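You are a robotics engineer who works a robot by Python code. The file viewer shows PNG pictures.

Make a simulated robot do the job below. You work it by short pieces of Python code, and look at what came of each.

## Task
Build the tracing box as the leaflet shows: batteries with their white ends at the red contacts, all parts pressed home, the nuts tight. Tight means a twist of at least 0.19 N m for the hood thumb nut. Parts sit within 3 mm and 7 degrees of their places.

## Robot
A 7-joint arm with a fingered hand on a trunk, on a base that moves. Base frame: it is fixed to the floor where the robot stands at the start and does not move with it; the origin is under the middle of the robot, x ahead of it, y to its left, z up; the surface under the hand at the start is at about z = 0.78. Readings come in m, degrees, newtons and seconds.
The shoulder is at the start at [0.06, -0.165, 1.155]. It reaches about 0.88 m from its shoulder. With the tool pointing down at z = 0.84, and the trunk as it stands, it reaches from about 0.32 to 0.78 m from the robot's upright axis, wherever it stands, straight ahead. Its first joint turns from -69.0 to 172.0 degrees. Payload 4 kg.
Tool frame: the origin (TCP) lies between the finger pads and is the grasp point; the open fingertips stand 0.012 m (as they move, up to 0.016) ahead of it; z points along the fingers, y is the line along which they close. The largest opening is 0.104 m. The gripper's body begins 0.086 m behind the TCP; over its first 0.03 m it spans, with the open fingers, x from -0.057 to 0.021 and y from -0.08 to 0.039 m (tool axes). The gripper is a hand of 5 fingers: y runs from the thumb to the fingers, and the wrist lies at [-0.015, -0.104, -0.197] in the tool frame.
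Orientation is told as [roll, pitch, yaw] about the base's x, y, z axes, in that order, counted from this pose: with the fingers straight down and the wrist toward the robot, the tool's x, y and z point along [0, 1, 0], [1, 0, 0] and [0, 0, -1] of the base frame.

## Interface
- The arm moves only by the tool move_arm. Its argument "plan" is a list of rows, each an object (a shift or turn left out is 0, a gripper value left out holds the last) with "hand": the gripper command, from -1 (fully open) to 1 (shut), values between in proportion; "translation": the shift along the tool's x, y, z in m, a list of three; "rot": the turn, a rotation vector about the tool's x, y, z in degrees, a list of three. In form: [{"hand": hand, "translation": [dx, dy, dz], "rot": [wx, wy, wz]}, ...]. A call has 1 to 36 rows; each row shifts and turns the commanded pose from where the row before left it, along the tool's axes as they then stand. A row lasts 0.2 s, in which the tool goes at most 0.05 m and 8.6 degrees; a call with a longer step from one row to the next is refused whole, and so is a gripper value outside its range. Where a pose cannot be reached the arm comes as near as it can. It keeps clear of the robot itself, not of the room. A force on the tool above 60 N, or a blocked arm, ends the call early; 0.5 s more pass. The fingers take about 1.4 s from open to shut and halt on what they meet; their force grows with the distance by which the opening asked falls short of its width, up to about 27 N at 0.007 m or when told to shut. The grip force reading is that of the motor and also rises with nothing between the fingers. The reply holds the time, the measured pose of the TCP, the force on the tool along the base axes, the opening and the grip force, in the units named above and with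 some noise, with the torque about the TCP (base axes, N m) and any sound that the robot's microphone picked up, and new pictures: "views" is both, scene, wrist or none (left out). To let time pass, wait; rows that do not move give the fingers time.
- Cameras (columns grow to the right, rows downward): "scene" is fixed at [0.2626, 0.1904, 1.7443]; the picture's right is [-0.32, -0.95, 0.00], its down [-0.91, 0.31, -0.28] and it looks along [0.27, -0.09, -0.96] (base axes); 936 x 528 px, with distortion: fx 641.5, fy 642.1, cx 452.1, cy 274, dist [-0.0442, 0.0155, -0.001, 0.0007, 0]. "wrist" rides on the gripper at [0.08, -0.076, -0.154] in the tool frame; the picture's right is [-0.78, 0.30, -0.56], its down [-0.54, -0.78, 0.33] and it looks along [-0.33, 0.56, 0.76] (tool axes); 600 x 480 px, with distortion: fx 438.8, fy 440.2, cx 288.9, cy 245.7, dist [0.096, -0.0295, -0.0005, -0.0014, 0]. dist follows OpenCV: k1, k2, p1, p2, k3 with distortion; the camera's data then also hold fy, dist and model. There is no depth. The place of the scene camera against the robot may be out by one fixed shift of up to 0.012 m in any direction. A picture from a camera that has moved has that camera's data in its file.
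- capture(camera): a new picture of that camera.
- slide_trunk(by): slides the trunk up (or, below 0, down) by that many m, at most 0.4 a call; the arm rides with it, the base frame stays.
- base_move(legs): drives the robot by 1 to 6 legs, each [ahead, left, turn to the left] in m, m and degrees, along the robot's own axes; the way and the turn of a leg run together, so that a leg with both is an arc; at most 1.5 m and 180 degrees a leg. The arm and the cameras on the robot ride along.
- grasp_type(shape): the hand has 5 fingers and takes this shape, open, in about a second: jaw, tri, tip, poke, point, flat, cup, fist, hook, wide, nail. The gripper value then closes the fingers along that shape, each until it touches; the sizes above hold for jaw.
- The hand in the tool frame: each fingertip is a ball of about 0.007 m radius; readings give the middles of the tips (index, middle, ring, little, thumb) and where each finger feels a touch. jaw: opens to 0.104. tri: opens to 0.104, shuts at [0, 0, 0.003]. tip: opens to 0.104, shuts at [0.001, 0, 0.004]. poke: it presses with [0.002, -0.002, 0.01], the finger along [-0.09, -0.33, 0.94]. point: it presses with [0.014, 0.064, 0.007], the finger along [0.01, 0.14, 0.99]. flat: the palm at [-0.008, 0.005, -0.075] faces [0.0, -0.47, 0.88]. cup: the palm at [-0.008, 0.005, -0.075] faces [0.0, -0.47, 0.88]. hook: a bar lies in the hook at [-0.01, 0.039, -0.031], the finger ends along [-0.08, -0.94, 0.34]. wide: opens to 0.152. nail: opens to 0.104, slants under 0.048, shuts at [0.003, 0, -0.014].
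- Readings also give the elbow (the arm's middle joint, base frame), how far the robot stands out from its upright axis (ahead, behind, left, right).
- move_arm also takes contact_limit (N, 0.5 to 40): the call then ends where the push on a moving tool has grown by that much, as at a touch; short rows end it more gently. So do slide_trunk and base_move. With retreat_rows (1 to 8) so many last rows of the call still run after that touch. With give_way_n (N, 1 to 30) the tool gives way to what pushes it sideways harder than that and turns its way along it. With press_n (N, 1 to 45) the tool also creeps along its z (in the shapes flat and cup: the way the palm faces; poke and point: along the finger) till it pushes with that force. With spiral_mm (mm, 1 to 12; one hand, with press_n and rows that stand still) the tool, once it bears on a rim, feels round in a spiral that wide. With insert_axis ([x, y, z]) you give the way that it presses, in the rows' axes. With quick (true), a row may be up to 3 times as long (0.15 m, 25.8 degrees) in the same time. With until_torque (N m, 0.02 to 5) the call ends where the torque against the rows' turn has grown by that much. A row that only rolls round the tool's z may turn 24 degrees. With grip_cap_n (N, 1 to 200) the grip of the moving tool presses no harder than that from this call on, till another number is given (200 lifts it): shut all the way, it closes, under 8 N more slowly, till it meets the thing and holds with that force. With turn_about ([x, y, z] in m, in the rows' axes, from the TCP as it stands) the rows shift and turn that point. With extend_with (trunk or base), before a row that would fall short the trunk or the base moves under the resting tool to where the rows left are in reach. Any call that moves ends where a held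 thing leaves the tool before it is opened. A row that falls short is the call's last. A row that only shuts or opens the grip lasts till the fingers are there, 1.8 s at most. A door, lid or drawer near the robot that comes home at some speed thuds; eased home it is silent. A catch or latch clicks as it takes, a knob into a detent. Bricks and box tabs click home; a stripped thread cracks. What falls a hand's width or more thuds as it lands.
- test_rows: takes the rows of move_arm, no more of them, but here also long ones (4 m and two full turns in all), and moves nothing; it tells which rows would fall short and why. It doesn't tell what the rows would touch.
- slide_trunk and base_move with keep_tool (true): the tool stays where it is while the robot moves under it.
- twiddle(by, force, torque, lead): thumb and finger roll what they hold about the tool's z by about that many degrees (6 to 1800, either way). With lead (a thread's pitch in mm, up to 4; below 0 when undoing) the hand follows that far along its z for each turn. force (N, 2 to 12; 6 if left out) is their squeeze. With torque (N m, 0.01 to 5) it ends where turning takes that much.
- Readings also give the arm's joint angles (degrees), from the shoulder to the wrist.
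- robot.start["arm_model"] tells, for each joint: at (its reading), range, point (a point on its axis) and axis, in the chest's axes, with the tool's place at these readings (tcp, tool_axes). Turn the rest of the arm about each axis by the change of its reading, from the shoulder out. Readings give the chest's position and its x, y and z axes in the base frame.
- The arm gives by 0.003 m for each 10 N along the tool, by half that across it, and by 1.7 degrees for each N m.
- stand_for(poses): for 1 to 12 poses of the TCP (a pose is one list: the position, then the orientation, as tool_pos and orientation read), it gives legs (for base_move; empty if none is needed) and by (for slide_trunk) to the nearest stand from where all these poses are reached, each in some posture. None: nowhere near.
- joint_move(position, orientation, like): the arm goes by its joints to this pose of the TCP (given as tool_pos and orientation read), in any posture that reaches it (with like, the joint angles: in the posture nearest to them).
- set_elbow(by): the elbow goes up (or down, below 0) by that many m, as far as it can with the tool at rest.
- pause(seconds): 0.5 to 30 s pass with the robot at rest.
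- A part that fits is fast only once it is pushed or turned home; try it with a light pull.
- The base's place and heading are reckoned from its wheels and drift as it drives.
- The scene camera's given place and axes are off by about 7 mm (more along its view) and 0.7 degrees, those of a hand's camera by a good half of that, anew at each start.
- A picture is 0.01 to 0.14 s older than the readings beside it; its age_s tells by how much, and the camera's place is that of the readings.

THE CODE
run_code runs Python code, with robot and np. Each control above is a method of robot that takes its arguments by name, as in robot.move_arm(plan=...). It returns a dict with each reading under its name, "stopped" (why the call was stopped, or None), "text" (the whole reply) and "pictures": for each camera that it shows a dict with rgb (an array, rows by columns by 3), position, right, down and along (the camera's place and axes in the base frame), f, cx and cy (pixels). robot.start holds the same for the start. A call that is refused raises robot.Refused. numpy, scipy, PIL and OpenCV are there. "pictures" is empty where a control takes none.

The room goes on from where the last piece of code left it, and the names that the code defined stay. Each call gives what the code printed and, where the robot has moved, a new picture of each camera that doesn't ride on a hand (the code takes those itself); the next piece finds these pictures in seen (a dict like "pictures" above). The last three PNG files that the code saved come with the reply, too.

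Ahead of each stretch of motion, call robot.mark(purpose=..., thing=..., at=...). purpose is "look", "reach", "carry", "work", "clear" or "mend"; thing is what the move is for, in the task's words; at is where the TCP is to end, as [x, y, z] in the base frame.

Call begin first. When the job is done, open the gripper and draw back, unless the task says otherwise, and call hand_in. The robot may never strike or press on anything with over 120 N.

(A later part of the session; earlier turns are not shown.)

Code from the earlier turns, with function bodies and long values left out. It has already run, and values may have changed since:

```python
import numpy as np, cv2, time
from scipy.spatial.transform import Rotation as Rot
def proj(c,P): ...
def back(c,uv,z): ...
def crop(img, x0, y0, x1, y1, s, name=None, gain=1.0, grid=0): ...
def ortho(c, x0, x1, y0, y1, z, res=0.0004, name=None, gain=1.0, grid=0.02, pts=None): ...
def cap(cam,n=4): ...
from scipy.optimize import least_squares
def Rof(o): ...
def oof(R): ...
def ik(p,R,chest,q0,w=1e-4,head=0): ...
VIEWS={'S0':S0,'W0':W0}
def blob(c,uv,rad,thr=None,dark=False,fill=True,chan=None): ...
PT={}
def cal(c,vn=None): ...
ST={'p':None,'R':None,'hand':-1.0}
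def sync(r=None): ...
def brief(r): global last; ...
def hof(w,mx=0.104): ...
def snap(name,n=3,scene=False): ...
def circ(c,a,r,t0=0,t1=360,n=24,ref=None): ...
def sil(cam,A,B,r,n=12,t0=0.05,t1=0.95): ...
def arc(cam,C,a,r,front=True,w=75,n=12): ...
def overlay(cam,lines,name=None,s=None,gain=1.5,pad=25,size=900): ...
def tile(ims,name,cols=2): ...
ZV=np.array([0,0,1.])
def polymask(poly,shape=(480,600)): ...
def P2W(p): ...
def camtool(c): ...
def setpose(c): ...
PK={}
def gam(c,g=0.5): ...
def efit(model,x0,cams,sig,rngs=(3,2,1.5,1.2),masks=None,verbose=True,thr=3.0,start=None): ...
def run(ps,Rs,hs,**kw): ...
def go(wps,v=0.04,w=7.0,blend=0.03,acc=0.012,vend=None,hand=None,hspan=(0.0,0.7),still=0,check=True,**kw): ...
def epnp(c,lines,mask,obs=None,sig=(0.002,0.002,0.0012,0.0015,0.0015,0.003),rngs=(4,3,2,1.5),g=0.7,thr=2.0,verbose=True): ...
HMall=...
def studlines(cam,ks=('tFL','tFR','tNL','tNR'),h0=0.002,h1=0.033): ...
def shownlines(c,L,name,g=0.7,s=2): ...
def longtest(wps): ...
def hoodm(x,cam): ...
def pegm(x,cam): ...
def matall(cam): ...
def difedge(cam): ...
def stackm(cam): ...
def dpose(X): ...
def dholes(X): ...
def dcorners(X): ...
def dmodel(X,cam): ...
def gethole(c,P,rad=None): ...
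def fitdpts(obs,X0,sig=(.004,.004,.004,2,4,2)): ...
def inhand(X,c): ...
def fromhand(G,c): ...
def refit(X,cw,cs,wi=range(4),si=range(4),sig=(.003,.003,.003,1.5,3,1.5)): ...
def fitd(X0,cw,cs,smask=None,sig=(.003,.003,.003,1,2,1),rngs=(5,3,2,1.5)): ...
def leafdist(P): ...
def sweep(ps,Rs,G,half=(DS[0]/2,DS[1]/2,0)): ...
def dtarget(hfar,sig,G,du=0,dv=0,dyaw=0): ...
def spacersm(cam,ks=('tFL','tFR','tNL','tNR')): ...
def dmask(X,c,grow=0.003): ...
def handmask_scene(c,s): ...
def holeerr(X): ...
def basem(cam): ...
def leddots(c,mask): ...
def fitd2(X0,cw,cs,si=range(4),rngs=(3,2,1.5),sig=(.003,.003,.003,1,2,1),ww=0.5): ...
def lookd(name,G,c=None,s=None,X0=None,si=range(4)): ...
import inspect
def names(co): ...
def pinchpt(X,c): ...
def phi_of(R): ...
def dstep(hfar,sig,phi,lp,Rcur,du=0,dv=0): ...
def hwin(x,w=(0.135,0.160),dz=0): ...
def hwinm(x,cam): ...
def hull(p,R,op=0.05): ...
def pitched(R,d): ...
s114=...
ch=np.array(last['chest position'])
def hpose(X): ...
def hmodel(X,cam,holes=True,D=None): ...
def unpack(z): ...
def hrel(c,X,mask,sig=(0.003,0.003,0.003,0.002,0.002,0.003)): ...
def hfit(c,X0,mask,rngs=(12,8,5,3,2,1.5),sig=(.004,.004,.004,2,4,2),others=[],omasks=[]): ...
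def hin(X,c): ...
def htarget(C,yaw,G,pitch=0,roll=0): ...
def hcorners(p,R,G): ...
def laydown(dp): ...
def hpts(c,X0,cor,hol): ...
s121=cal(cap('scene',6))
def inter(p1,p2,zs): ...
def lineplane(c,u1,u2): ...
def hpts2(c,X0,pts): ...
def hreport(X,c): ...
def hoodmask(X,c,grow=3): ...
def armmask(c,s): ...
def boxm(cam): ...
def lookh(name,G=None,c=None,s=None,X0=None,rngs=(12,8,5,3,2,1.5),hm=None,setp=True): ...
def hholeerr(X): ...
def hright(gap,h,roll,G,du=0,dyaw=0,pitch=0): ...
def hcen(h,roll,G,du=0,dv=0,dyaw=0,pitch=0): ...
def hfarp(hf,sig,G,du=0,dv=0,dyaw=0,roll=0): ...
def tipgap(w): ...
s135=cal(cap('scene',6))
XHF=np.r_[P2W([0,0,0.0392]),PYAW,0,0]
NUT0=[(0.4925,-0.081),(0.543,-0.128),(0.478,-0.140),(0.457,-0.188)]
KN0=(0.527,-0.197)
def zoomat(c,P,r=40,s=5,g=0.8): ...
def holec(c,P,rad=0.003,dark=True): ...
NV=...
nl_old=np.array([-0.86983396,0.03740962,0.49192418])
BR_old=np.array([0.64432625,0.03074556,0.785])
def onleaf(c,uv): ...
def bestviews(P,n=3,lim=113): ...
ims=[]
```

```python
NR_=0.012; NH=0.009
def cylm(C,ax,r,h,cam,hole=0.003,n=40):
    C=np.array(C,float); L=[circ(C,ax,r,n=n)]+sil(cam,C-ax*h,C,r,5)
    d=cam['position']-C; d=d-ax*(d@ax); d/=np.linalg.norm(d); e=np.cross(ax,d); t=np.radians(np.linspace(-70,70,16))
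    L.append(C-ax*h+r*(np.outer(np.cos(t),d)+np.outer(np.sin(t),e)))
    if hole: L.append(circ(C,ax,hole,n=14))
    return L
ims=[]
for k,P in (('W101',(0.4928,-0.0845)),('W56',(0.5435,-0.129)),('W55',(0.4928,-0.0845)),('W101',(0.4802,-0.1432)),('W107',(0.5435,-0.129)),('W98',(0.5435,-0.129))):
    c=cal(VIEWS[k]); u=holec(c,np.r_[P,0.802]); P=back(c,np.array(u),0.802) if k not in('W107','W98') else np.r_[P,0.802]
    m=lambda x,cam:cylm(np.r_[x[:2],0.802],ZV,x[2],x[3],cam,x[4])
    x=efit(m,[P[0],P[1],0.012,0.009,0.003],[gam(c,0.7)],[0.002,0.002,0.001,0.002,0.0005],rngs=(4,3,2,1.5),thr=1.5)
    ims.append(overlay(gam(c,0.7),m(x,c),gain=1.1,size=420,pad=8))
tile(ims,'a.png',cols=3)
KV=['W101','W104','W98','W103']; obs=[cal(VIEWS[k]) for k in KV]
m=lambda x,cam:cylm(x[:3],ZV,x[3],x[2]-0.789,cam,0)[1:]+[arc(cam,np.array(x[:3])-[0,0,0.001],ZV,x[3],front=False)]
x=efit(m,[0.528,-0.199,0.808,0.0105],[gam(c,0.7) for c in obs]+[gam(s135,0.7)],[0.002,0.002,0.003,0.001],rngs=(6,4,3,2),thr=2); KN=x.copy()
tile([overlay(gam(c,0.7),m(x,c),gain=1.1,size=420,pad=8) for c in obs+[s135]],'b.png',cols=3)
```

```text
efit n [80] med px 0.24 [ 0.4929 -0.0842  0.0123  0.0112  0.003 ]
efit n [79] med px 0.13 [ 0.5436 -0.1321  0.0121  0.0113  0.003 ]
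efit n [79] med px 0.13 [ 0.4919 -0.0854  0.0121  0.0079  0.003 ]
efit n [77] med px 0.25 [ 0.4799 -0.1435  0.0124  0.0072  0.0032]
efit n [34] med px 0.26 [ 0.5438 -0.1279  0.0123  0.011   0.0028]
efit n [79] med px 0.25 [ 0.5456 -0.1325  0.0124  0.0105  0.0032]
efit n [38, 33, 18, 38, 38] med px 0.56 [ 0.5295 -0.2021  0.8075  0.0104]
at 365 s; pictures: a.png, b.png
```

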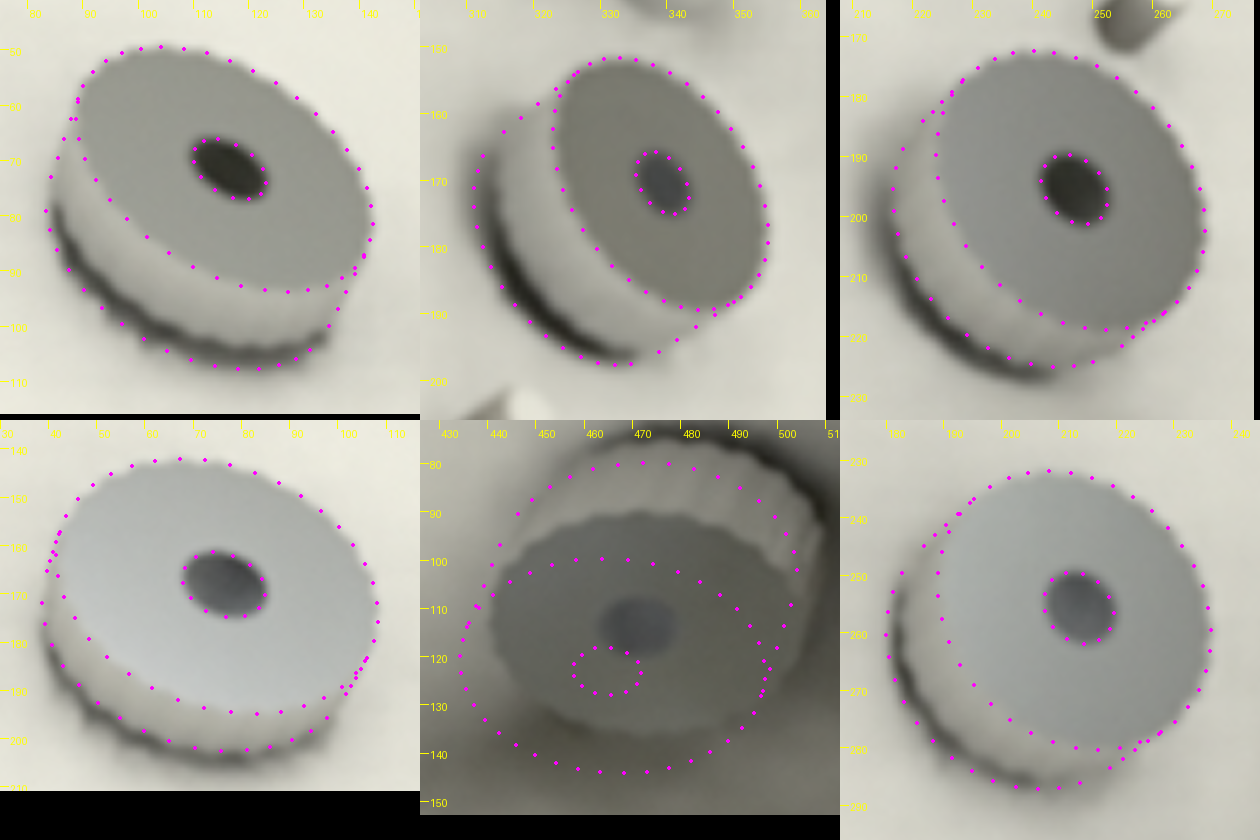

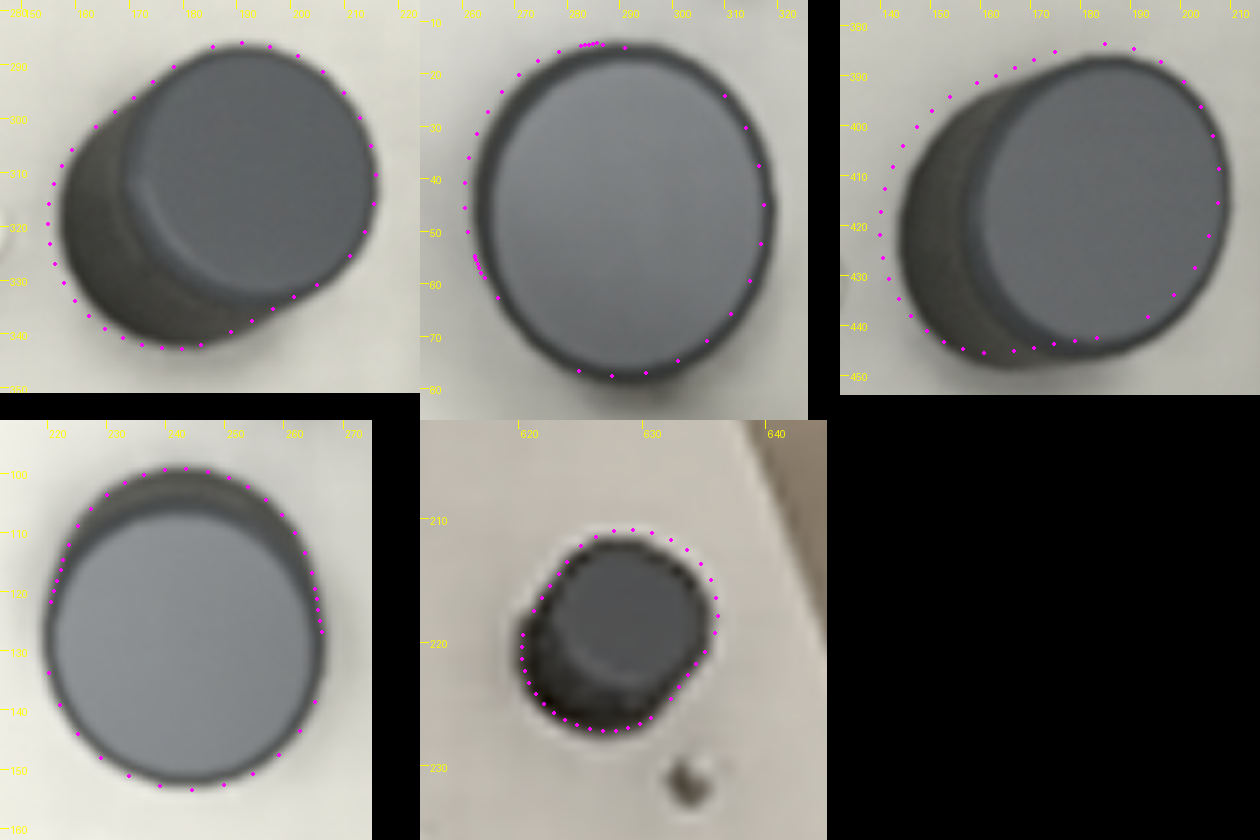

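```python
NUT=np.array([[0.4928,-0.0845,0.801],[0.5437,-0.1305,0.801],[0.4800,-0.1435,0.801],[0.4585,-0.1915,0.801]])
sync(); STUD={k:P2W([*PK[k][:2],0.0493]) for k in('tNR','tFR','tNL','tFL')}
POT=P2W(PK['pot'])
def seq(n,k,y0,y1):
    Ra=Rof([0,-3,y0]); Rb_=Rof([0,-3,y1]); s=STUD[k] if k in STUD else POT
    return [(n+[0,0,0.03],Ra),(n+[0,0,0],Ra),(n+[0,0,0.05],Ra),(np.r_[(n[:2]+s[:2])/2,0.88],Rof([0,-3,(y0+y1)/2])),(s+[0,0,0.035],Rb_),(s+[0,0,0.0],Rb_),(s+[0,0,0.04],Rb_)]
start=[(ST['p']+[0,0,0.035],ST['R']),(np.array([0.47,0.2,0.89]),Rof([-5,2,10]))]
for y in (35,20):
  for n,k in ((NUT[0],'tFL'),(NUT[1],'tNR'),(NUT[2],'tNL'),(NUT[3],'tFR'),(np.r_[KN[:2],0.808],'pot')):
    print(y,k,longtest(start+seq(n,k,y,y)).split('\n')[0][:230])
```

```text
35 tFL every row is in reach
35 tNR would fall short: row 3, 4, 5, 6 (row 3: joint 3, 7 at its end (1 is at the shoulder); short by 0.026 m and 2.0 degrees; another posture of the arm reaches the last pose; with extend_with the robot looks for a place from which the
35 tNL would fall short: row 3, 4, 5, 6 (row 3: joint 7 at its end (1 is at the shoulder); short by 0.038 m and 3.0 degrees; another posture of the arm reaches the last pose; with extend_with the robot looks for a place from which the ro
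35 tFR would fall short: row 3, 7, 8, 9 (row 3: joint 7 at its end (1 is at the shoulder); short by 0.073 m and 5.0 degrees; another posture of the arm reaches the last pose; with extend_with the robot looks for a place from which the ro
35 pot would fall short: row 3, 4, 5, 6 (row 3: joint 7 at its end (1 is at the shoulder); short by 0.084 m and 6.0 degrees; another posture of the arm reaches the last pose; with extend_with the robot looks for a place from which the ro
20 tFL every row is in reach
20 tNR every row is in reach
20 tNL every row is in reach
20 tFR every row is in reach
20 pot would fall short: row 3, 4, 5 (row 3: joint 3, 7 at its end (1 is at the shoulder); short by 0.013 m and 1.0 degrees; another posture of the arm reaches the last pose; with extend_with the robot looks for a place from which the ro
at 365 s; pictures: scene
```

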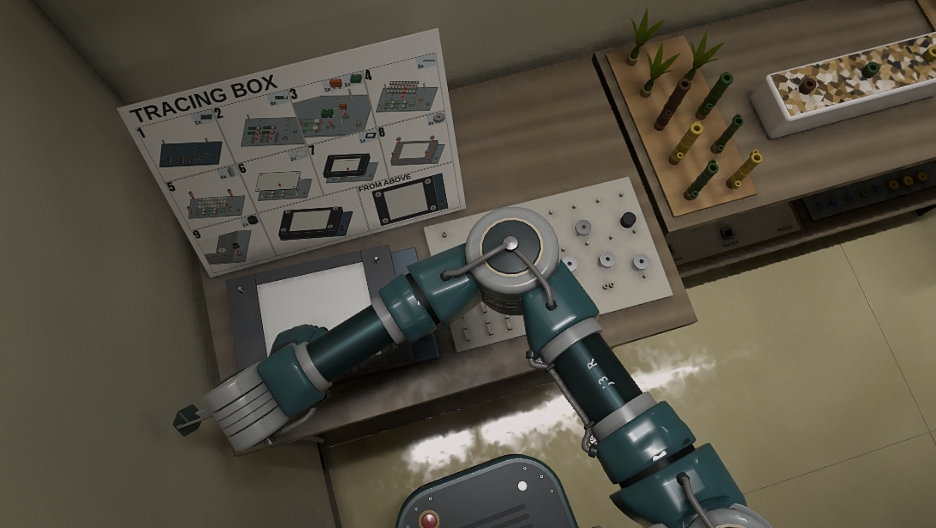

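```python
for nm,n,ys in (('n0',NUT[0],(35,-35)),('n1',NUT[1],(20,-35,-50)),('n2',NUT[2],(0,10,-5)),('n3',NUT[3],(20,-45)),('knob',np.r_[KN[:2],0.808],(-35,-50,30))):
    for y in ys:
        Ra=Rof([0,-3,y]); q=np.array([75,65,-85,120,-140,65,-110.]); o=ik(n,Ra,ch,q)
        print(nm,y,np.round(o[0]),longtest(start+[(n+[0,0,0.03],Ra),(n,Ra),(n+[0,0,0.05],Ra)]).split('\n')[0][:120])
for k in list(STUD)+['pot']:
    s=STUD[k] if k in STUD else POT
    for y in (35,10,-20):
        Ra=Rof([0,-3,y]); o=ik(s,Ra,ch,np.array([90,10,-100,105,-120,95,-75.]))
        print(k,y,np.round(o[0]),round(hull(s,Ra,0.035)[:,1].max(),3),round(leafdist(hull(s,Ra,0.035)).min(),3))
```

```text
n0 35 [  63.   82.  -90.  119. -114.   29. -170.] every row is in reach
n0 -35 [  70.   65. -100.  129. -153.   86.  -70.] every row is in reach
n1 20 [  64.   79.  -88.  111. -121.   32. -154.] every row is in reach
n1 -35 [  68.   68.  -93.  119. -150.   77.  -80.] every row is in reach
n1 -50 [  78.   62. -104.  116. -144.   86.  -64.] every row is in reach
n2 0 [  20.   86.  -49.  126. -149.   44. -115.] every row is in reach
n2 10 [  20.   88.  -50.  124. -141.   35. -130.] every row is in reach
n2 -5 [  22.   85.  -51.  127. -152.   49. -110.] every row is in reach
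n3 20 [  20.   97.  -55.  118. -115.   17. -161.] every row is in reach
n3 -45 [  46.   82.  -75.  129. -154.   79.  -74.] every row is in reach
knob -35 [  57.   78.  -80.  118. -149.   69.  -89.] every row is in reach
knob -50 [  67.   73.  -91.  116. -147.   80.  -75.] every row is in reach
knob 30 [ 119.   84. -147.  108. -108.   22. -172.] would fall short: row 3, 4, 5 (row 3: joint 7 at its end (1 is at the shoulder); short by 0.064 m and 3.0 degrees; anoth
tNR 35 [  75.   35.  -99.  130. -148.   68. -109.] 0.257 0.158
tNR 10 [  90.   21. -114.  130. -145.   83.  -70.] 0.302 0.16
tNR -20 [  96.    7. -117.  123. -126.   95.  -39.] 0.341 0.16
tFR 35 [  82.   33. -100.  106. -133.   50. -125.] 0.243 0.04
tFR 10 [  87.   26. -107.  108. -140.   67.  -92.] 0.288 0.042
tFR -20 [  95.   13. -116.  102. -128.   82.  -61.] 0.326 0.042
tNL 35 [  81.   -2. -101.   99. -141.   69. -101.] 0.462 0.149
tNL 10 [  83.  -11. -104.   94. -138.   85.  -77.] 0.507 0.151
tNL -20 [  79.  -20. -101.   81. -133.  104.  -59.] 0.546 0.151
tFL 35 [  81.   -1.  -98.   77. -130.   54. -123.] 0.448 0.031
tFL 10 [  85.   -8. -104.   74. -133.   68.  -94.] 0.493 0.033
tFL -20 [  84.  -19. -104.   60. -128.   86.  -74.] 0.531 0.033
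pot 35 [  68.   44.  -96.  129. -152.   62. -116.] 0.213 0.129
pot 10 [  86.   30. -117.  130. -153.   78.  -74.] 0.258 0.131
pot -20 [  90.   17. -119.  124. -136.   95.  -44.] 0.296 0.131
at 365 s; pictures: scene
```

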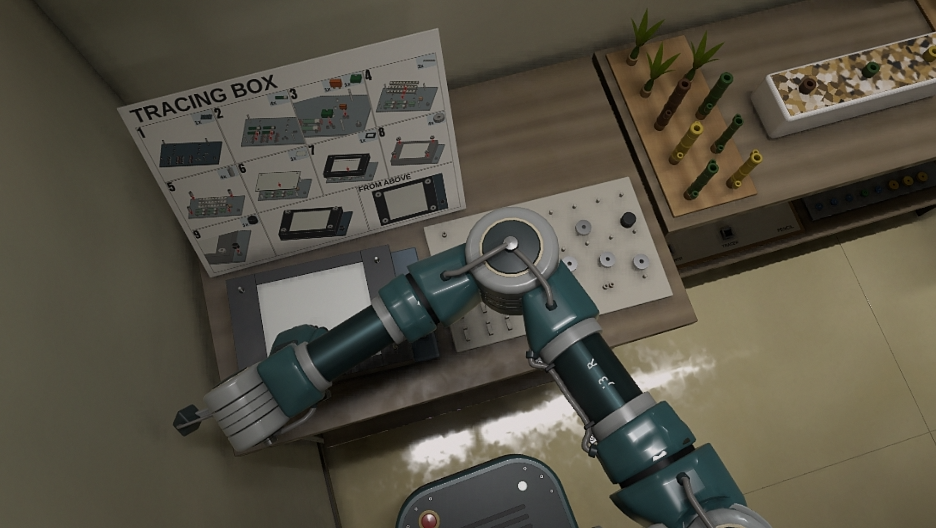

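```python
sync(); pa=ST['p'].copy()
w1=(pa+[0.004,-0.012,0.036],Rof([-8,6,-6]))
robot.mark(purpose='clear',thing='hood frame',at=[float(v) for v in w1[0]])
r=go([(pa+[0,0,0.018],Rof([-14,11,-8])),w1],v=0.02,w=5,blend=0.008)
robot.mark(purpose='reach',thing='thumb nut',at=[float(v) for v in NUT[2]])
r=robot.grasp_type(shape='tip'); sync(r); ST['hand']=-1; print(brief(r))
NP=-1.5; Rn=Rof([0,NP,0]); hov=NUT[2]+[0,0,0.024]
r=go([(np.array([0.475,0.12,0.882]),Rof([-2,0,-2])),(np.array([0.48,-0.10,0.862]),Rn),(hov,Rn)],v=0.045,blend=0.04,hand=hof(0.038),hspan=(0,0.6),still=1,grip_cap_n=7)
c136=cal(snap('W136',4)); s136=cal(cap('scene',6))
def nutm(x,cam): return cylm(x[:3],ZV,0.01225,0.008,cam)
shownlines(c136,sum([nutm(n,c136) for n in NUT],[]),'a.png',0.8)
overlay(gam(s136,0.6),hmodel(XHF,s136)+[np.array(list(STUD.values()))],'b.png',gain=1.2,size=1200,pad=15)
```

```text
time_s: 366.5 | tool_pos: [0.4481, 0.3065, 0.882] | orientation: [-8.2, 6.3, -6.1] | wrist_force: [0.1, -0.2, -0.2] | torque: [0.01, 0.03, 0.01] | opening: 0.0399 | gripper_force: 0.1 | fingertips: [[0.009, 0.027, 0.0048], [-0.0073, 0.0274, 0.0043], [-0.025, -0.0068, -0.0553], [-0.0358, -0.0082, -0.0621], [0.0002, -0.0288, 0.0031]] | joint angles: [87.6, -0.5, -97.1, 107.6, -120.0, 103.2, -69.9] | elbow: [0.446, 0.023, 1.1255] | joints allow a turn about the tool's z of: [300.0, -80.0]
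   err mm [-0.6  0.  -2.5] deg [-0.17  0.32 -0.08]
time_s: 367.4 | tool_pos: [0.448, 0.3067, 0.882] | orientation: [-8.2, 6.3, -6.1] | wrist_force: [-0.1, -0.4, -0.6] | torque: [0.04, 0.0, 0.0] | opening: 0.0981 | gripper_force: 0.1 | fingertips: [[-0.0003, 0.0578, 0.0032], [-0.0089, -0.0027, -0.0445], [-0.025, -0.0068, -0.0553], [-0.0358, -0.0082, -0.0621], [-0.0008, -0.0579, 0.0014]] | joint angles: [87.6, -0.6, -97.0, 107.6, -119.9, 103.3, -69.9] | elbow: [0.446, 0.023, 1.1255]
{'stopped': None, 'text': 'time_s: 367.4\ntool_pos: [0.448, 0.3067, 0.882]\norientation: [-8.2, 6.3, -6.1]\nwrist_force: [-0.1, -0.4, -0.6]\ntorque: [0.04, 0.0, 0.0]\nopening: 0.0981\ngripper_force: 0.1\nshape: tip\nfingertips: [[-0.0003, 0.0578, 0.0032], [-0.0089, -0.0027, -0.0445], [-0.025, -0.0068, -0.0553], [-0.0358, -0.0082, -0.0621], [-0.0008, -0.0579, 0.0014]]\njoint angles: [87.6, -0.6, -97.0, 107.6, -119.9, 103.3, -69.9]\nelbow: [0.446, 0.023, 1.1255]\ntrunk travel left (down, up): [-0.637, 0.273]\nrobot x, y, heading: [0.0475, 0.162, 0.2]\nstands out: [0.466, 0.24, 0.24, 0.24]\nchest position: [0.0526, 0.1614, 1.1418]\nchest axes: [[1.0, 0.0038, -0.0026], [-0.0038, 1.0, 0.0004], [0.0026, -0.0004, 1.0]]', 'time_s': 367.4, 'tool_pos': [0.448, 0.3067, 0.882], 'orientation': [-8.2, 6.3, -6.1], 'wrist_force': [-0.1, -0.4, -0.6], 'torque': [0.04, 0.0, 0.0], 'opening': 0.0981, 'gripper_force': 0.1, 'shape': 'tip', 'fingertips': [[-0.0003, 0.0578, 0.0032], [-0.0089, -0.0027, -0.0445], [-0.025, -0.0068, -0.0553], [-0.0358, -0.0082, -0.0621], [-0.0008, -0.0579, 0.0014]], 'joint angles': [87.6, -0.6, -97.0, 107.6, -119.9, 103.3, -69.9], 'elbow': [0.446, 0.023, 1.1255], 'trunk travel left (down, up)': [-0.637, 0.273], 'robot x, y, heading': [0.0475, 0.162, 0.2], 'stands out': [0.466, 0.24, 0.24,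 0.24], 'chest position': [0.0526, 0.1614, 1.1418], 'chest axes': [[1.0, 0.0038, -0.0026], [-0.0038, 1.0, 0.0004], [0.0026, -0.0004, 1.0]], 'pictures': {}}
time_s: 371.1 | tool_pos: [0.4796, -0.1466, 0.8268] | orientation: [0.1, -1.6, -0.1] | wrist_force: [-0.4, -0.2, 0.5] | torque: [0.01, -0.01, -0.03] | opening: 0.038 | gripper_force: 0.0 | fingertips: [[-0.001, 0.0263, 0.0044], [-0.009, -0.0033, -0.0467], [-0.025, -0.0068, -0.0553], [-0.0358, -0.0082, -0.0621], [-0.0001, -0.0266, 0.0028]] | joint angles: [88.3, 88.9, -114.2, 127.9, -143.1, 45.6, -117.3] | elbow: [0.135, -0.3445, 1.1393] | joints allow a turn about the tool's z of: [320.0, -20.0]
   err mm [-0.4 -3.1  1.8] deg [ 0.1 -0.1 -0.1]
mount [ 0.0821 -0.0744 -0.1532] [-0.11  0.14  0.09]
at 371 s; pictures: scene, a.png, b.png
```

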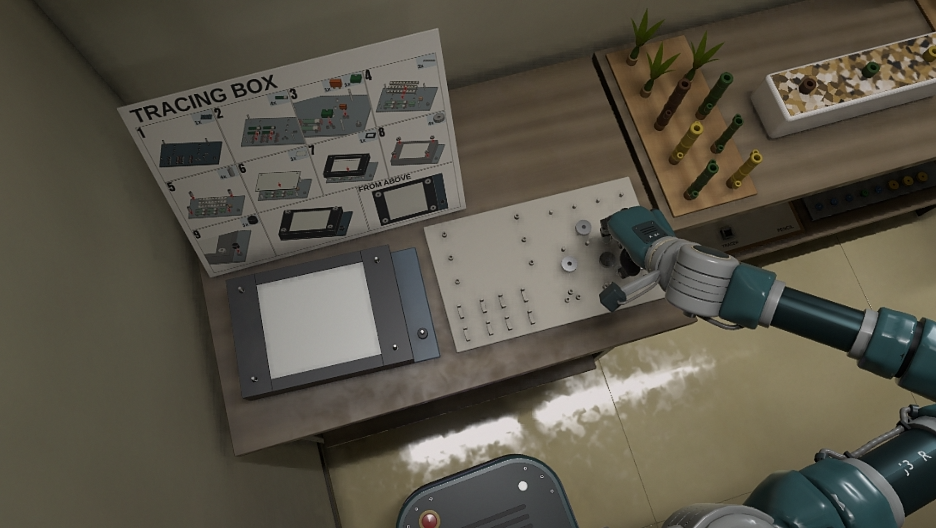

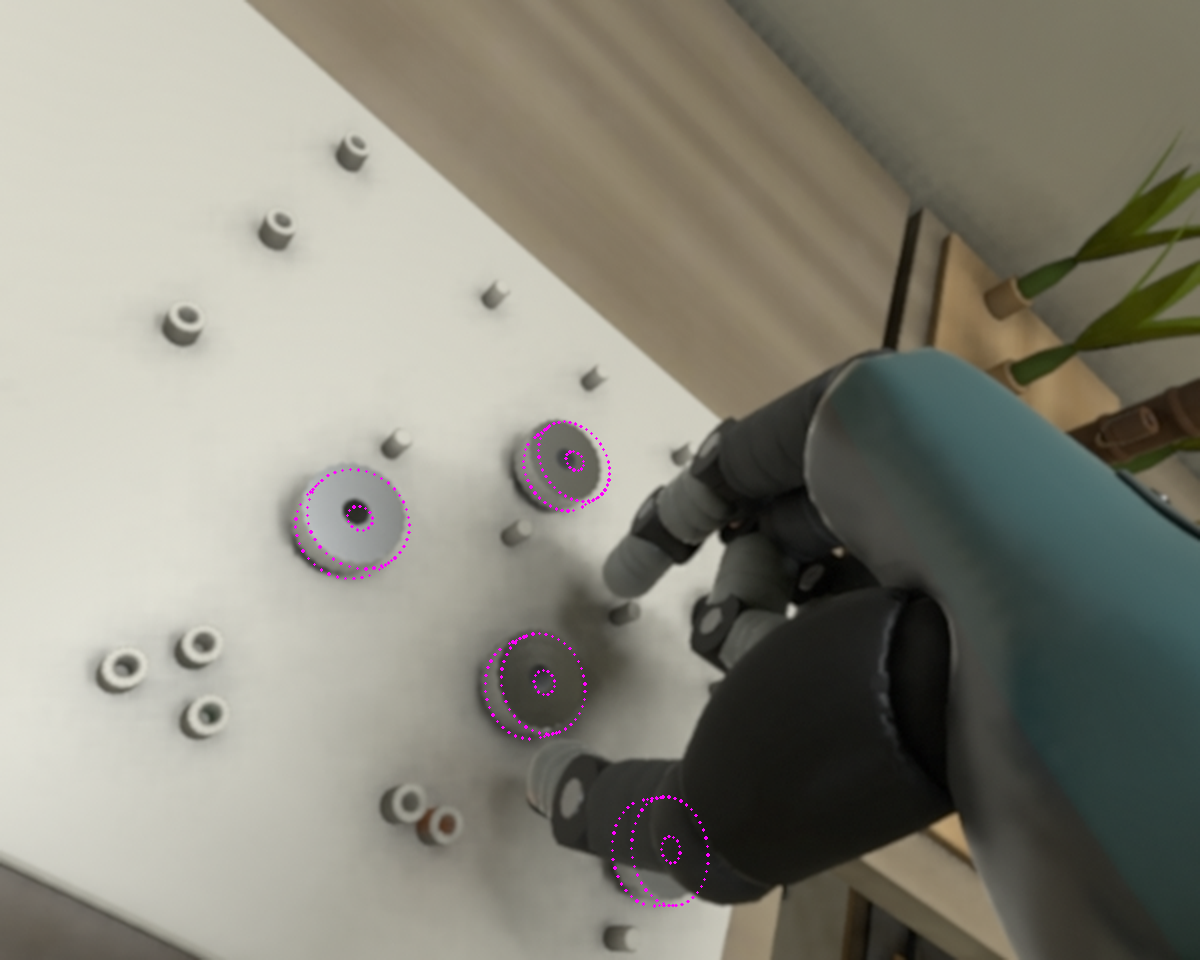

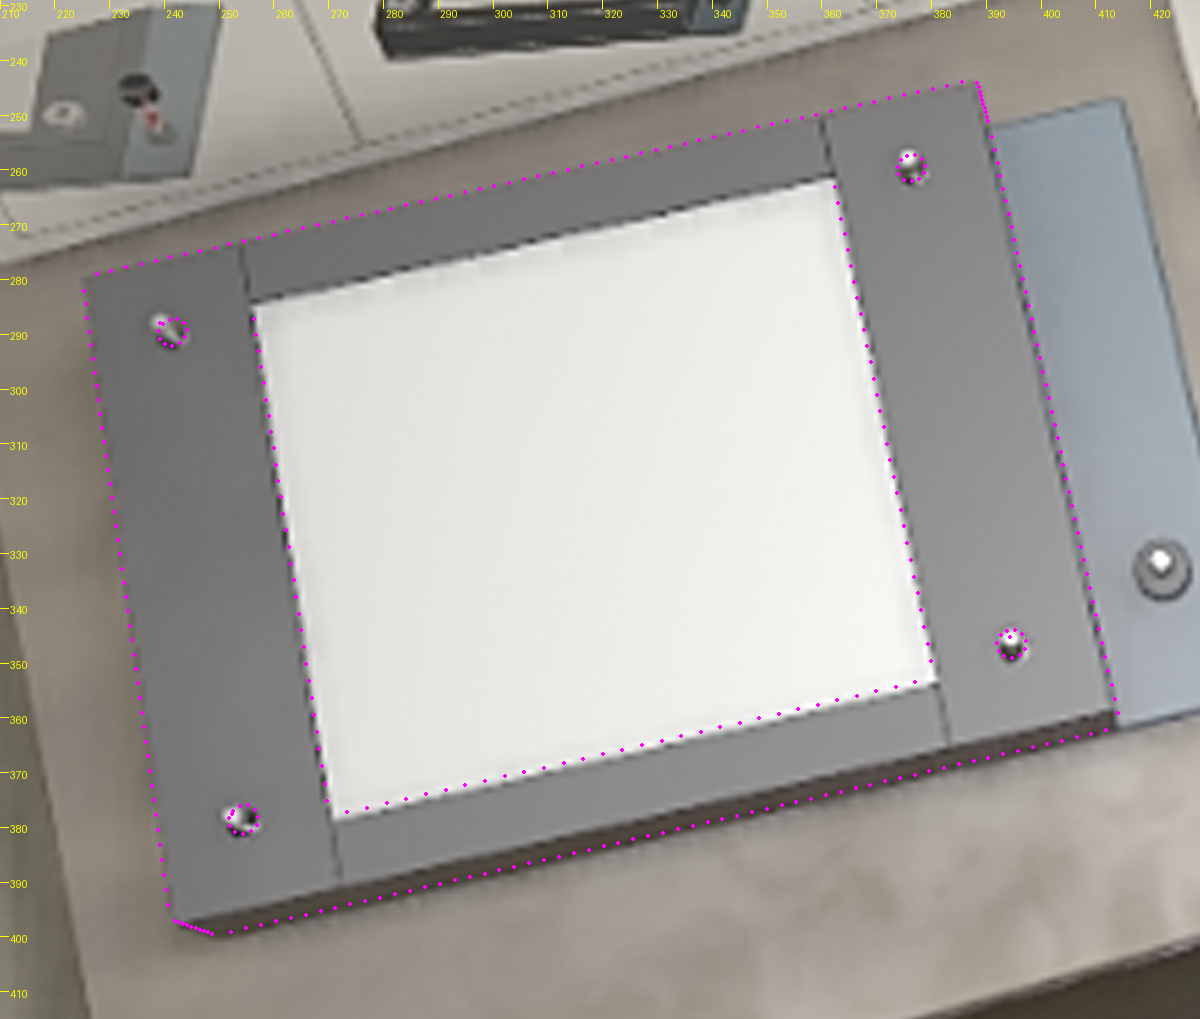

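```python
def topm(x,cam): return [circ(np.array(x[:3]),ZV,0.01225,n=40),circ(np.array(x[:3]),ZV,0.003,n=14)]
for i,sN in enumerate((s136,s136,s135,s135)):
    u=holec(sN,NUT[i]); P=back(sN,np.array(u),0.801); print(i,P.round(4),((P-NUT[i])*1000).round(1)); NUT[i]=P
HMn=polymask([(255,395),(262,368),(295,365),(338,378),(345,345),(340,300),(350,290),(325,305),(298,300),(296,278),(318,243),(355,203),(420,172),(475,170),(600,255),(600,480),(490,480),(470,415),(410,441),(380,455),(350,458),(330,445),(275,425)],(480,600))
for i in range(3):
    x=efit(topm,NUT[i],[gam(c136,0.7)],[0.003]*3,rngs=(4,3,2,1.5),thr=1.5,verbose=False); print(i,((x-NUT[i])*1000).round(1))
c136b=epnp(c136,lambda c:sum([topm(n,c) for n in NUT[:3]],[]),HMn,sig=(0.002,0.002,0.002,0.002,0.002,0.003),rngs=(5,3,2,1.5),thr=1.5)
p,R=camtool(c136b); print(p.round(4),last['tool_pos'],camtool(c136)[0].round(4),(R.T@(NUT[2]-p)*1000).round(1))
tile([overlay(gam(c136b,0.7),nutm(n,c136b),gain=1.1,size=420,pad=8) for n in NUT[:3]],'a.png',cols=3)
```

```text
0 [ 0.4923 -0.0842  0.801 ] [-0.5  0.3  0. ]
1 [ 0.541  -0.1287  0.801 ] [-2.7  1.8  0. ]
2 [ 0.4792 -0.1431  0.801 ] [-0.8  0.4  0. ]
3 [ 0.4581 -0.1913  0.801 ] [-0.4  0.2  0. ]
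0 [0.8 1.5 1. ]
1 [ 2.5  0.5 -1.5]
2 [ 2.1  0.4 -1.4]
epnp n 160 med 0.25 mm [-1.2 -1.3 -0.3] deg [ 0.02 -0.08  0.  ] {}
[ 0.4796 -0.1464  0.8257] [0.4796, -0.1466, 0.8268] [ 0.4809 -0.1451  0.826 ] [ 3.2 -1.2 24.6]
at 371 s; pictures: a.png
```

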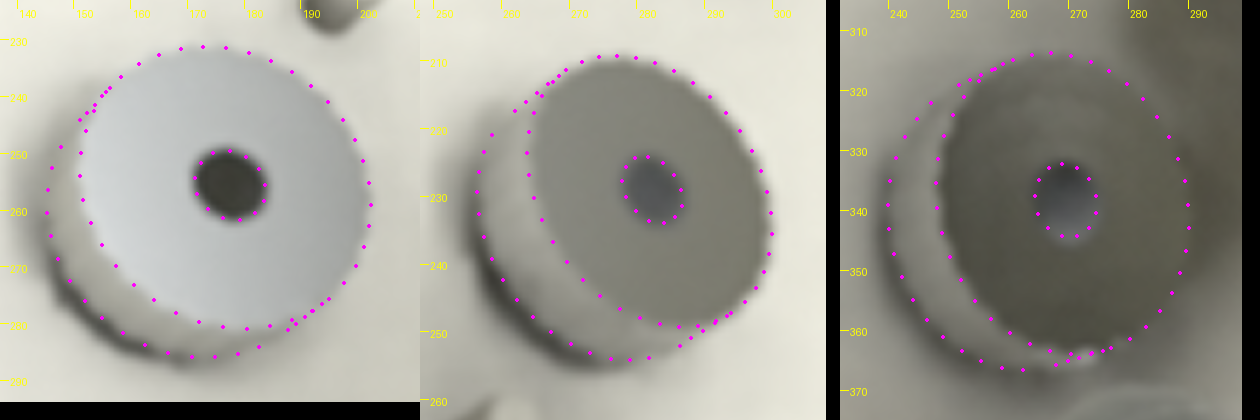

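```python
setpose(c136b); g=NUT[2]+[0.0003,0,0.0009]
r=go([(g+[0,0,0.011],Rn),(g,Rn)],v=0.007,blend=0.003,still=2,contact_limit=3)
c137=cal(snap('W137',4))
def nutloc(c,idx,mask=None,rngs=(5,3,2,1.5)):
    c=epnp(c,lambda cc:sum([topm(NUT[i],cc) for i in idx],[]),HMn if mask is None else mask,sig=(0.002,0.002,0.0015,0.002,0.002,0.003),rngs=rngs,thr=1.5)
    p,R=camtool(c); print('tool',p.round(4),last['tool_pos'],'nut top in tool',(R.T@(NUT[idx[0]]-p)*1000).round(1)); return c
c137=nutloc(c137,[2,0,1])
shownlines(c137,sum([nutm(n,c137) for n in NUT],[]),'a.png',0.7)
```

```text
tool in map [ 0.4796 -0.1464  0.8257] [ 0.03 -1.7  -0.27]  reading-map mm [-0.  -0.2  1.1]
time_s: 373.0 | tool_pos: [0.4809, -0.1401, 0.801] | orientation: [0.4, -1.1, 0.3] | wrist_force: [0.1, -0.2, 0.5] | mean force: [0.0, -0.47, 1.07] | torque: [-0.03, 0.0, -0.04] | opening: 0.038 | gripper_force: 0.0 | fingertips: [[-0.001, 0.0263, 0.0044], [-0.009, -0.0033, -0.0467], [-0.025, -0.0068, -0.0553], [-0.0358, -0.0082, -0.0621], [-0.0001, -0.0266, 0.0028]] | joint angles: [84.5, 85.7, -116.0, 125.6, -149.5, 42.9, -111.3] | elbow: [0.1551, -0.3391, 1.1378] | joints allow a turn about the tool's z of: [320.0, -20.0] | stopped in row 6: the force on the tool changed by as much as was asked; the commanded pose now lies on the row's line, as far along as the tool got
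   err mm [ 1.4  3.  -0.9] deg [0.4  0.4  0.31]
mount [ 0.081  -0.0751 -0.1536] [-0.01  0.32 -0.01]
epnp n 144 med 0.25 mm [-1.1  1.  -0.4] deg [ 0.09 -0.03  0.09] {}
tool [ 0.4807 -0.1391  0.8006] [0.4809, -0.1401, 0.801] nut top in tool [-4.  -1.5 -0.4]
at 373 s; pictures: scene, a.png
```

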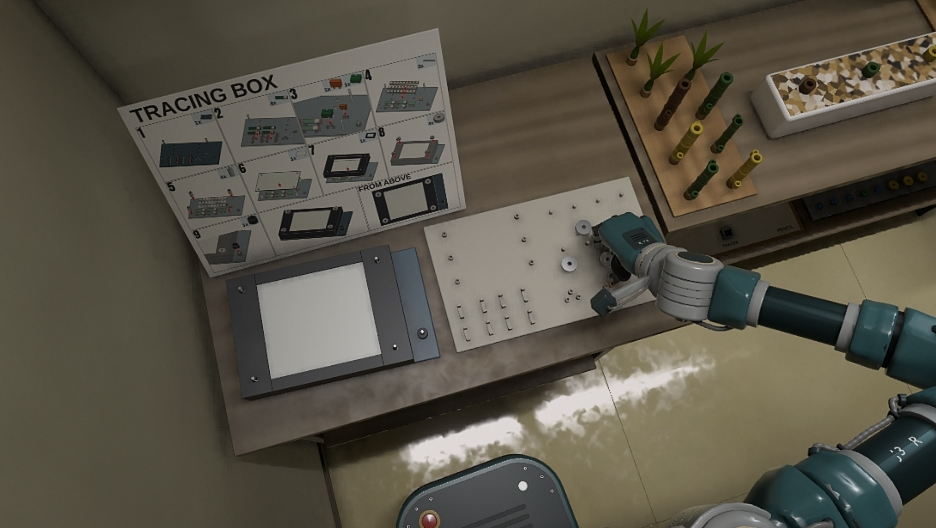

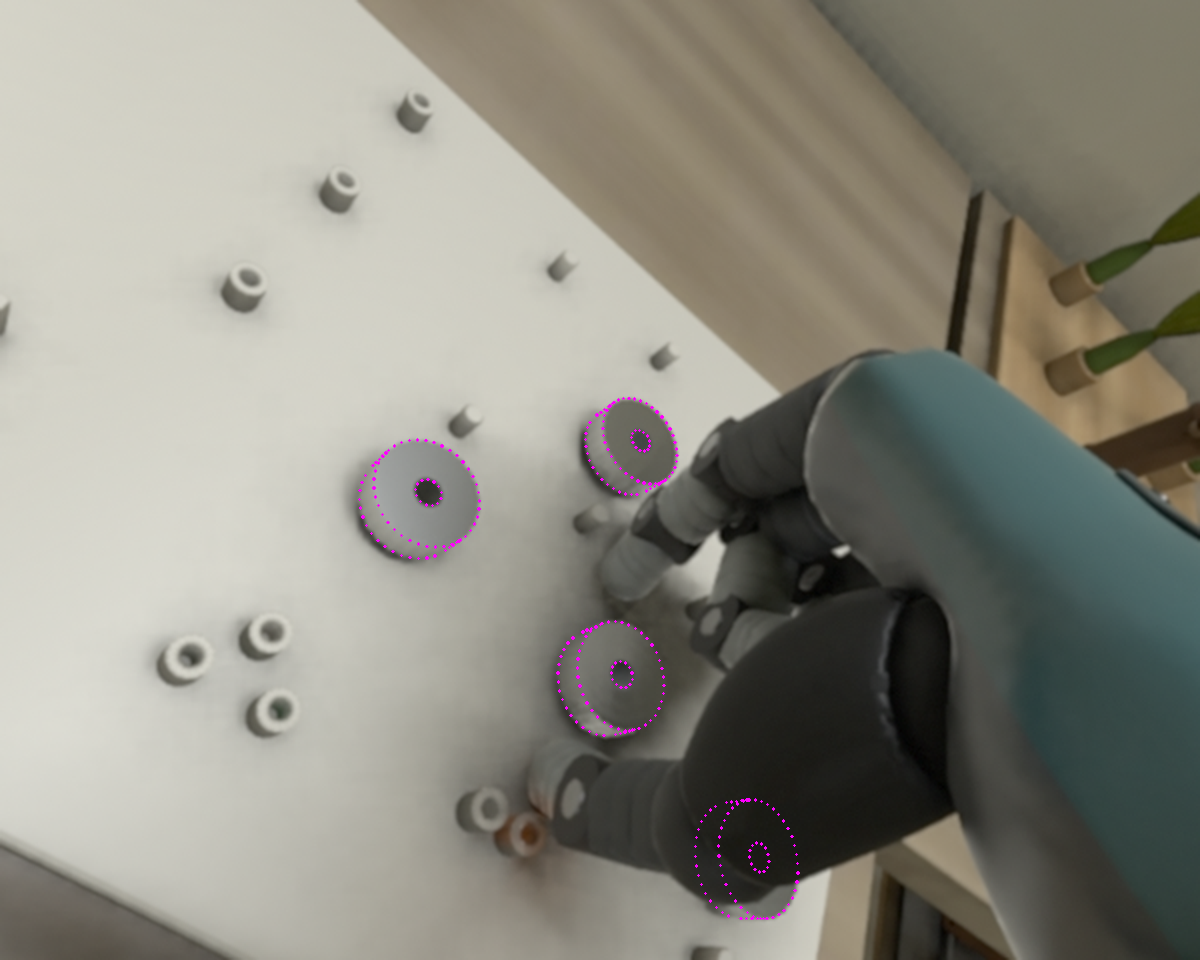

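```python
setpose(c137); g=NUT[2]+[0.0003,0,0.001]
pa=ST['p'].copy(); Ra=ST['R'].copy()
r=run([pa+(g-pa)*[0.3,0.3,1],pa+(g-pa)*[0.75,0.75,1],g,g,g],[Ra]*5,[None]*5)
c138=nutloc(cal(snap('W138',4)),[2,0,1])
```

```text
tool in map [ 0.4807 -0.1391  0.8006] [ 0.24 -1.29  0.28]  reading-map mm [ 0.2 -1.   0.4]
time_s: 374.1 | tool_pos: [0.4803, -0.1433, 0.8038] | orientation: [0.2, -1.3, 0.3] | wrist_force: [-0.1, -0.3, 0.3] | mean force: [-0.46, -0.05, -0.26] | torque: [-0.01, -0.02, -0.03] | opening: 0.038 | gripper_force: 0.1 | fingertips: [[-0.001, 0.0263, 0.0044], [-0.009, -0.0033, -0.0467], [-0.025, -0.0068, -0.0553], [-0.0358, -0.0082, -0.0621], [-0.0001, -0.0266, 0.0028]] | joint angles: [84.6, 86.5, -115.8, 125.6, -148.8, 42.6, -112.5] | elbow: [0.1497, -0.3425, 1.1376] | joints allow a turn about the tool's z of: [320.0, -20.0]
   err mm [ 0.8 -0.2  1.8] deg [-0.04 -0.01  0.02]
mount [ 0.0802 -0.0754 -0.1547] [-0.1   0.04  0.06]
epnp n 155 med 0.27 mm [-0.7  0.5 -1.7] deg [ 0.04 -0.11  0.02] {}
tool [ 0.4798 -0.143   0.8025] [0.4803, -0.1433, 0.8038] nut top in tool [-0.1 -0.6  1.5]
at 374 s; pictures: scene
```

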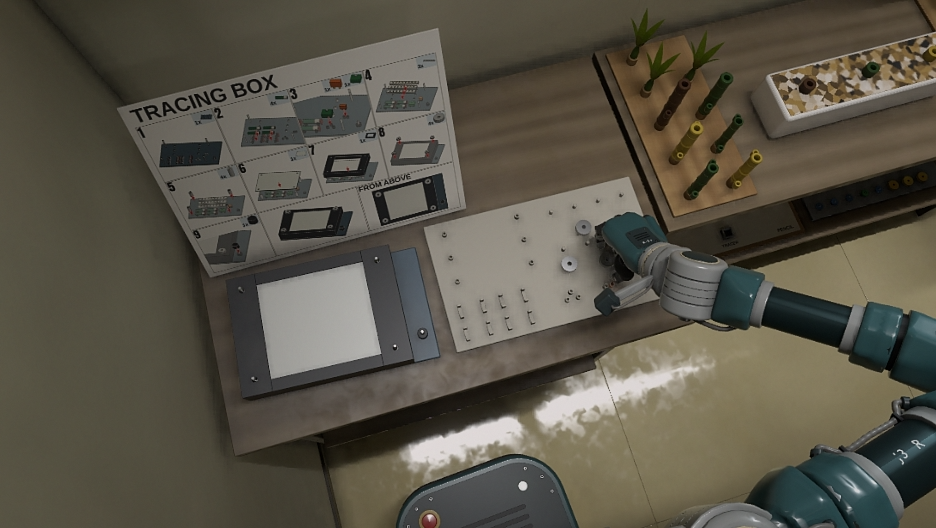

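```python
sync(); pa=ST['p'].copy(); Ra=ST['R'].copy(); g=pa-[0,0,0.0013]
r=run([g,g],[Ra]*2,[None,1.0],grip_cap_n=7)
c139=cal(snap('W139',4))
def heldnut(c,x0=(0,-0.0005,0.0003,0,0),mask=None,rngs=(5,3,2,1.5)):
    p,R=camtool(c)
    def m(x,cam):
        ax=R@Rot.from_euler('xy',x[3:5],degrees=True).as_matrix()@[0,0,-1]; return cylm(p+R@x[:3],ax,0.01225,0.008,cam)
    x=efit(m,np.array(x0,float),[gam(c,0.7)],[0.002,0.002,0.0015,4,4],masks=[HMk if mask is None else mask],rngs=rngs,thr=1.5,verbose=False)
    ax=R@Rot.from_euler('xy',x[3:5],degrees=True).as_matrix()@[0,0,-1]
    print('nut top in tool mm',(x[:3]*1000).round(1),'tilt in tool',x[3:].round(1),'axis world',np.degrees(ax[:2]).round(1))
    return x,m(x,c)
HMk=polymask([(265,385),(272,362),(295,360),(338,368),(345,345),(338,300),(330,295),(318,312),(296,308),(290,290),(312,255),(355,203),(420,172),(475,170),(600,255),(600,480),(490,480),(470,415),(410,441),(380,450),(350,448),(330,435),(280,415)],(480,600))
xn,L=heldnut(c139)
overlay(gam(c139,0.7),L,'a.png',gain=1.1,size=900,pad=45)
```

```text
time_s: 375.8 | tool_pos: [0.48, -0.1438, 0.8018] | orientation: [0.2, -1.3, 0.3] | wrist_force: [-0.3, 0.2, 0.6] | torque: [-0.02, 0.01, 0.01] | opening: 0.0219 | gripper_force: 7.2 | fingertips: [[0.0014, 0.0165, 0.0041], [-0.0087, -0.0038, -0.0508], [-0.0257, -0.0072, -0.0586], [-0.0359, -0.0086, -0.065], [-0.0006, -0.0172, 0.0032]] | touch: [[0.0007, 0.0132, 0.0036], -, -, -, [-0.001, -0.012, 0.0032]] | joint angles: [84.4, 86.2, -115.9, 125.4, -149.3, 42.5, -111.9] | elbow: [0.1502, -0.3426, 1.1415] | joints allow a turn about the tool's z of: [320.0, -20.0]
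   err mm [-0.3 -0.5 -0.7] deg [0. 0. 0.]
mount [ 0.0812 -0.0746 -0.1533] [-0.09  0.04 -0.07]
nut top in tool mm [-1.6  0.7  0.2] tilt in tool [-0.   0.8] axis world [-1.3 -0.9]
at 376 s; pictures: scene, a.png
```

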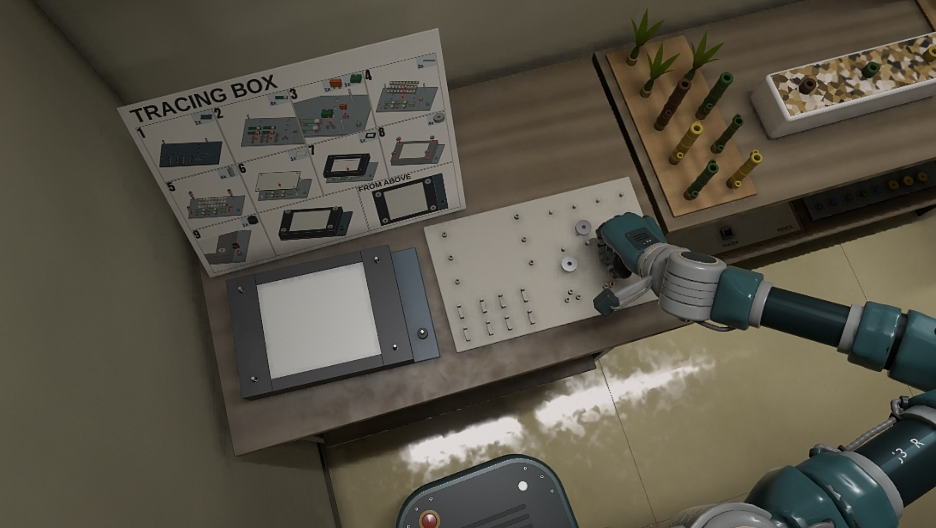

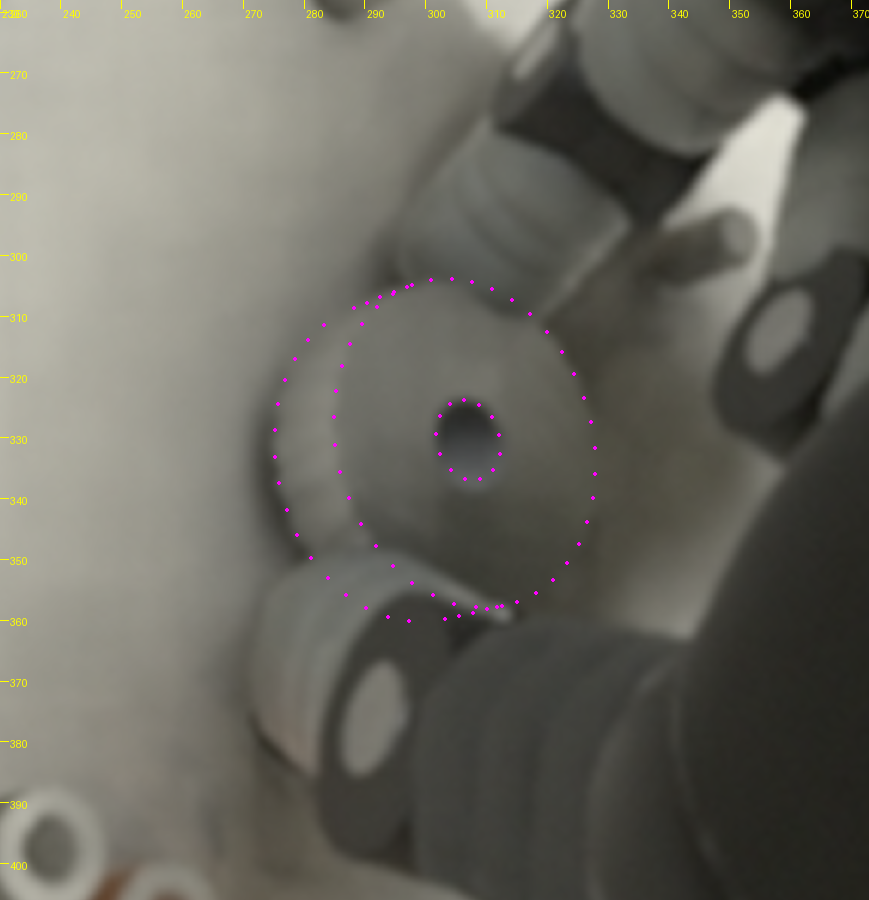

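```python
def tonut(k,yaw,xn,gap=0.010):
    sync(); pa=ST['p'].copy(); Ra=ST['R'].copy(); y0=oof(Ra)[2]; s=STUD[k]; Rb_=Rof([0,NP,yaw])
    t=s+[0,0,0.012+gap]-Rb_@xn[:3]
    robot.mark(purpose='carry',thing='thumb nut',at=[float(v) for v in t-[0,0,gap]])
    d=t-pa; d[2]=0; d/=np.linalg.norm(d)
    mid=np.r_[(pa[:2]+t[:2])/2,0.868]; mid[0]=max(mid[0],0.475)
    wps=[(pa+[0,0,0.035],Ra),(mid,Rof([0,NP,(y0+yaw)/2])),(t-d*0.03+[0,0,0.010],Rb_),(t,Rb_)]
    return go(wps,v=0.04,blend=0.025,still=3)
r=tonut('tNR',10,xn)
c140=cal(snap('W140',4)); s140=cal(cap('scene',6))
xn,L=heldnut(c140,xn)
shownlines(c140,hmodel(XHF,c140)+L+studlines(c140) if 0 else hmodel(XHF,c140)+L,'a.png',0.6)
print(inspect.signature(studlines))
```

```text
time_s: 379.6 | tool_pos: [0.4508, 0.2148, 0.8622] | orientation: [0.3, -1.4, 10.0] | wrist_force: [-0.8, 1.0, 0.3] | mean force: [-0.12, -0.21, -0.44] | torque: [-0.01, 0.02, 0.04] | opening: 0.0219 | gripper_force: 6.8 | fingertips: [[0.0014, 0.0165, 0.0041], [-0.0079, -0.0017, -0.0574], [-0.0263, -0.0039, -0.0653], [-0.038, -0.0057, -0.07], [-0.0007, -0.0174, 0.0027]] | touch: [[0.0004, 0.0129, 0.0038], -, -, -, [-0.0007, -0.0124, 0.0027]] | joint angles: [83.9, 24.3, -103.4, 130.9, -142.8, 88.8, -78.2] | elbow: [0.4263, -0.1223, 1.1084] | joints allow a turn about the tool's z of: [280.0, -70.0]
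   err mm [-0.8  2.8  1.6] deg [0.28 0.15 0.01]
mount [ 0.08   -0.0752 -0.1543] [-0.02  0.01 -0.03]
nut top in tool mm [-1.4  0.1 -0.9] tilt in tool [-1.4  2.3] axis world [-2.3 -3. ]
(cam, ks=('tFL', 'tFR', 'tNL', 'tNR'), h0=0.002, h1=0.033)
at 380 s; pictures: scene, a.png
```

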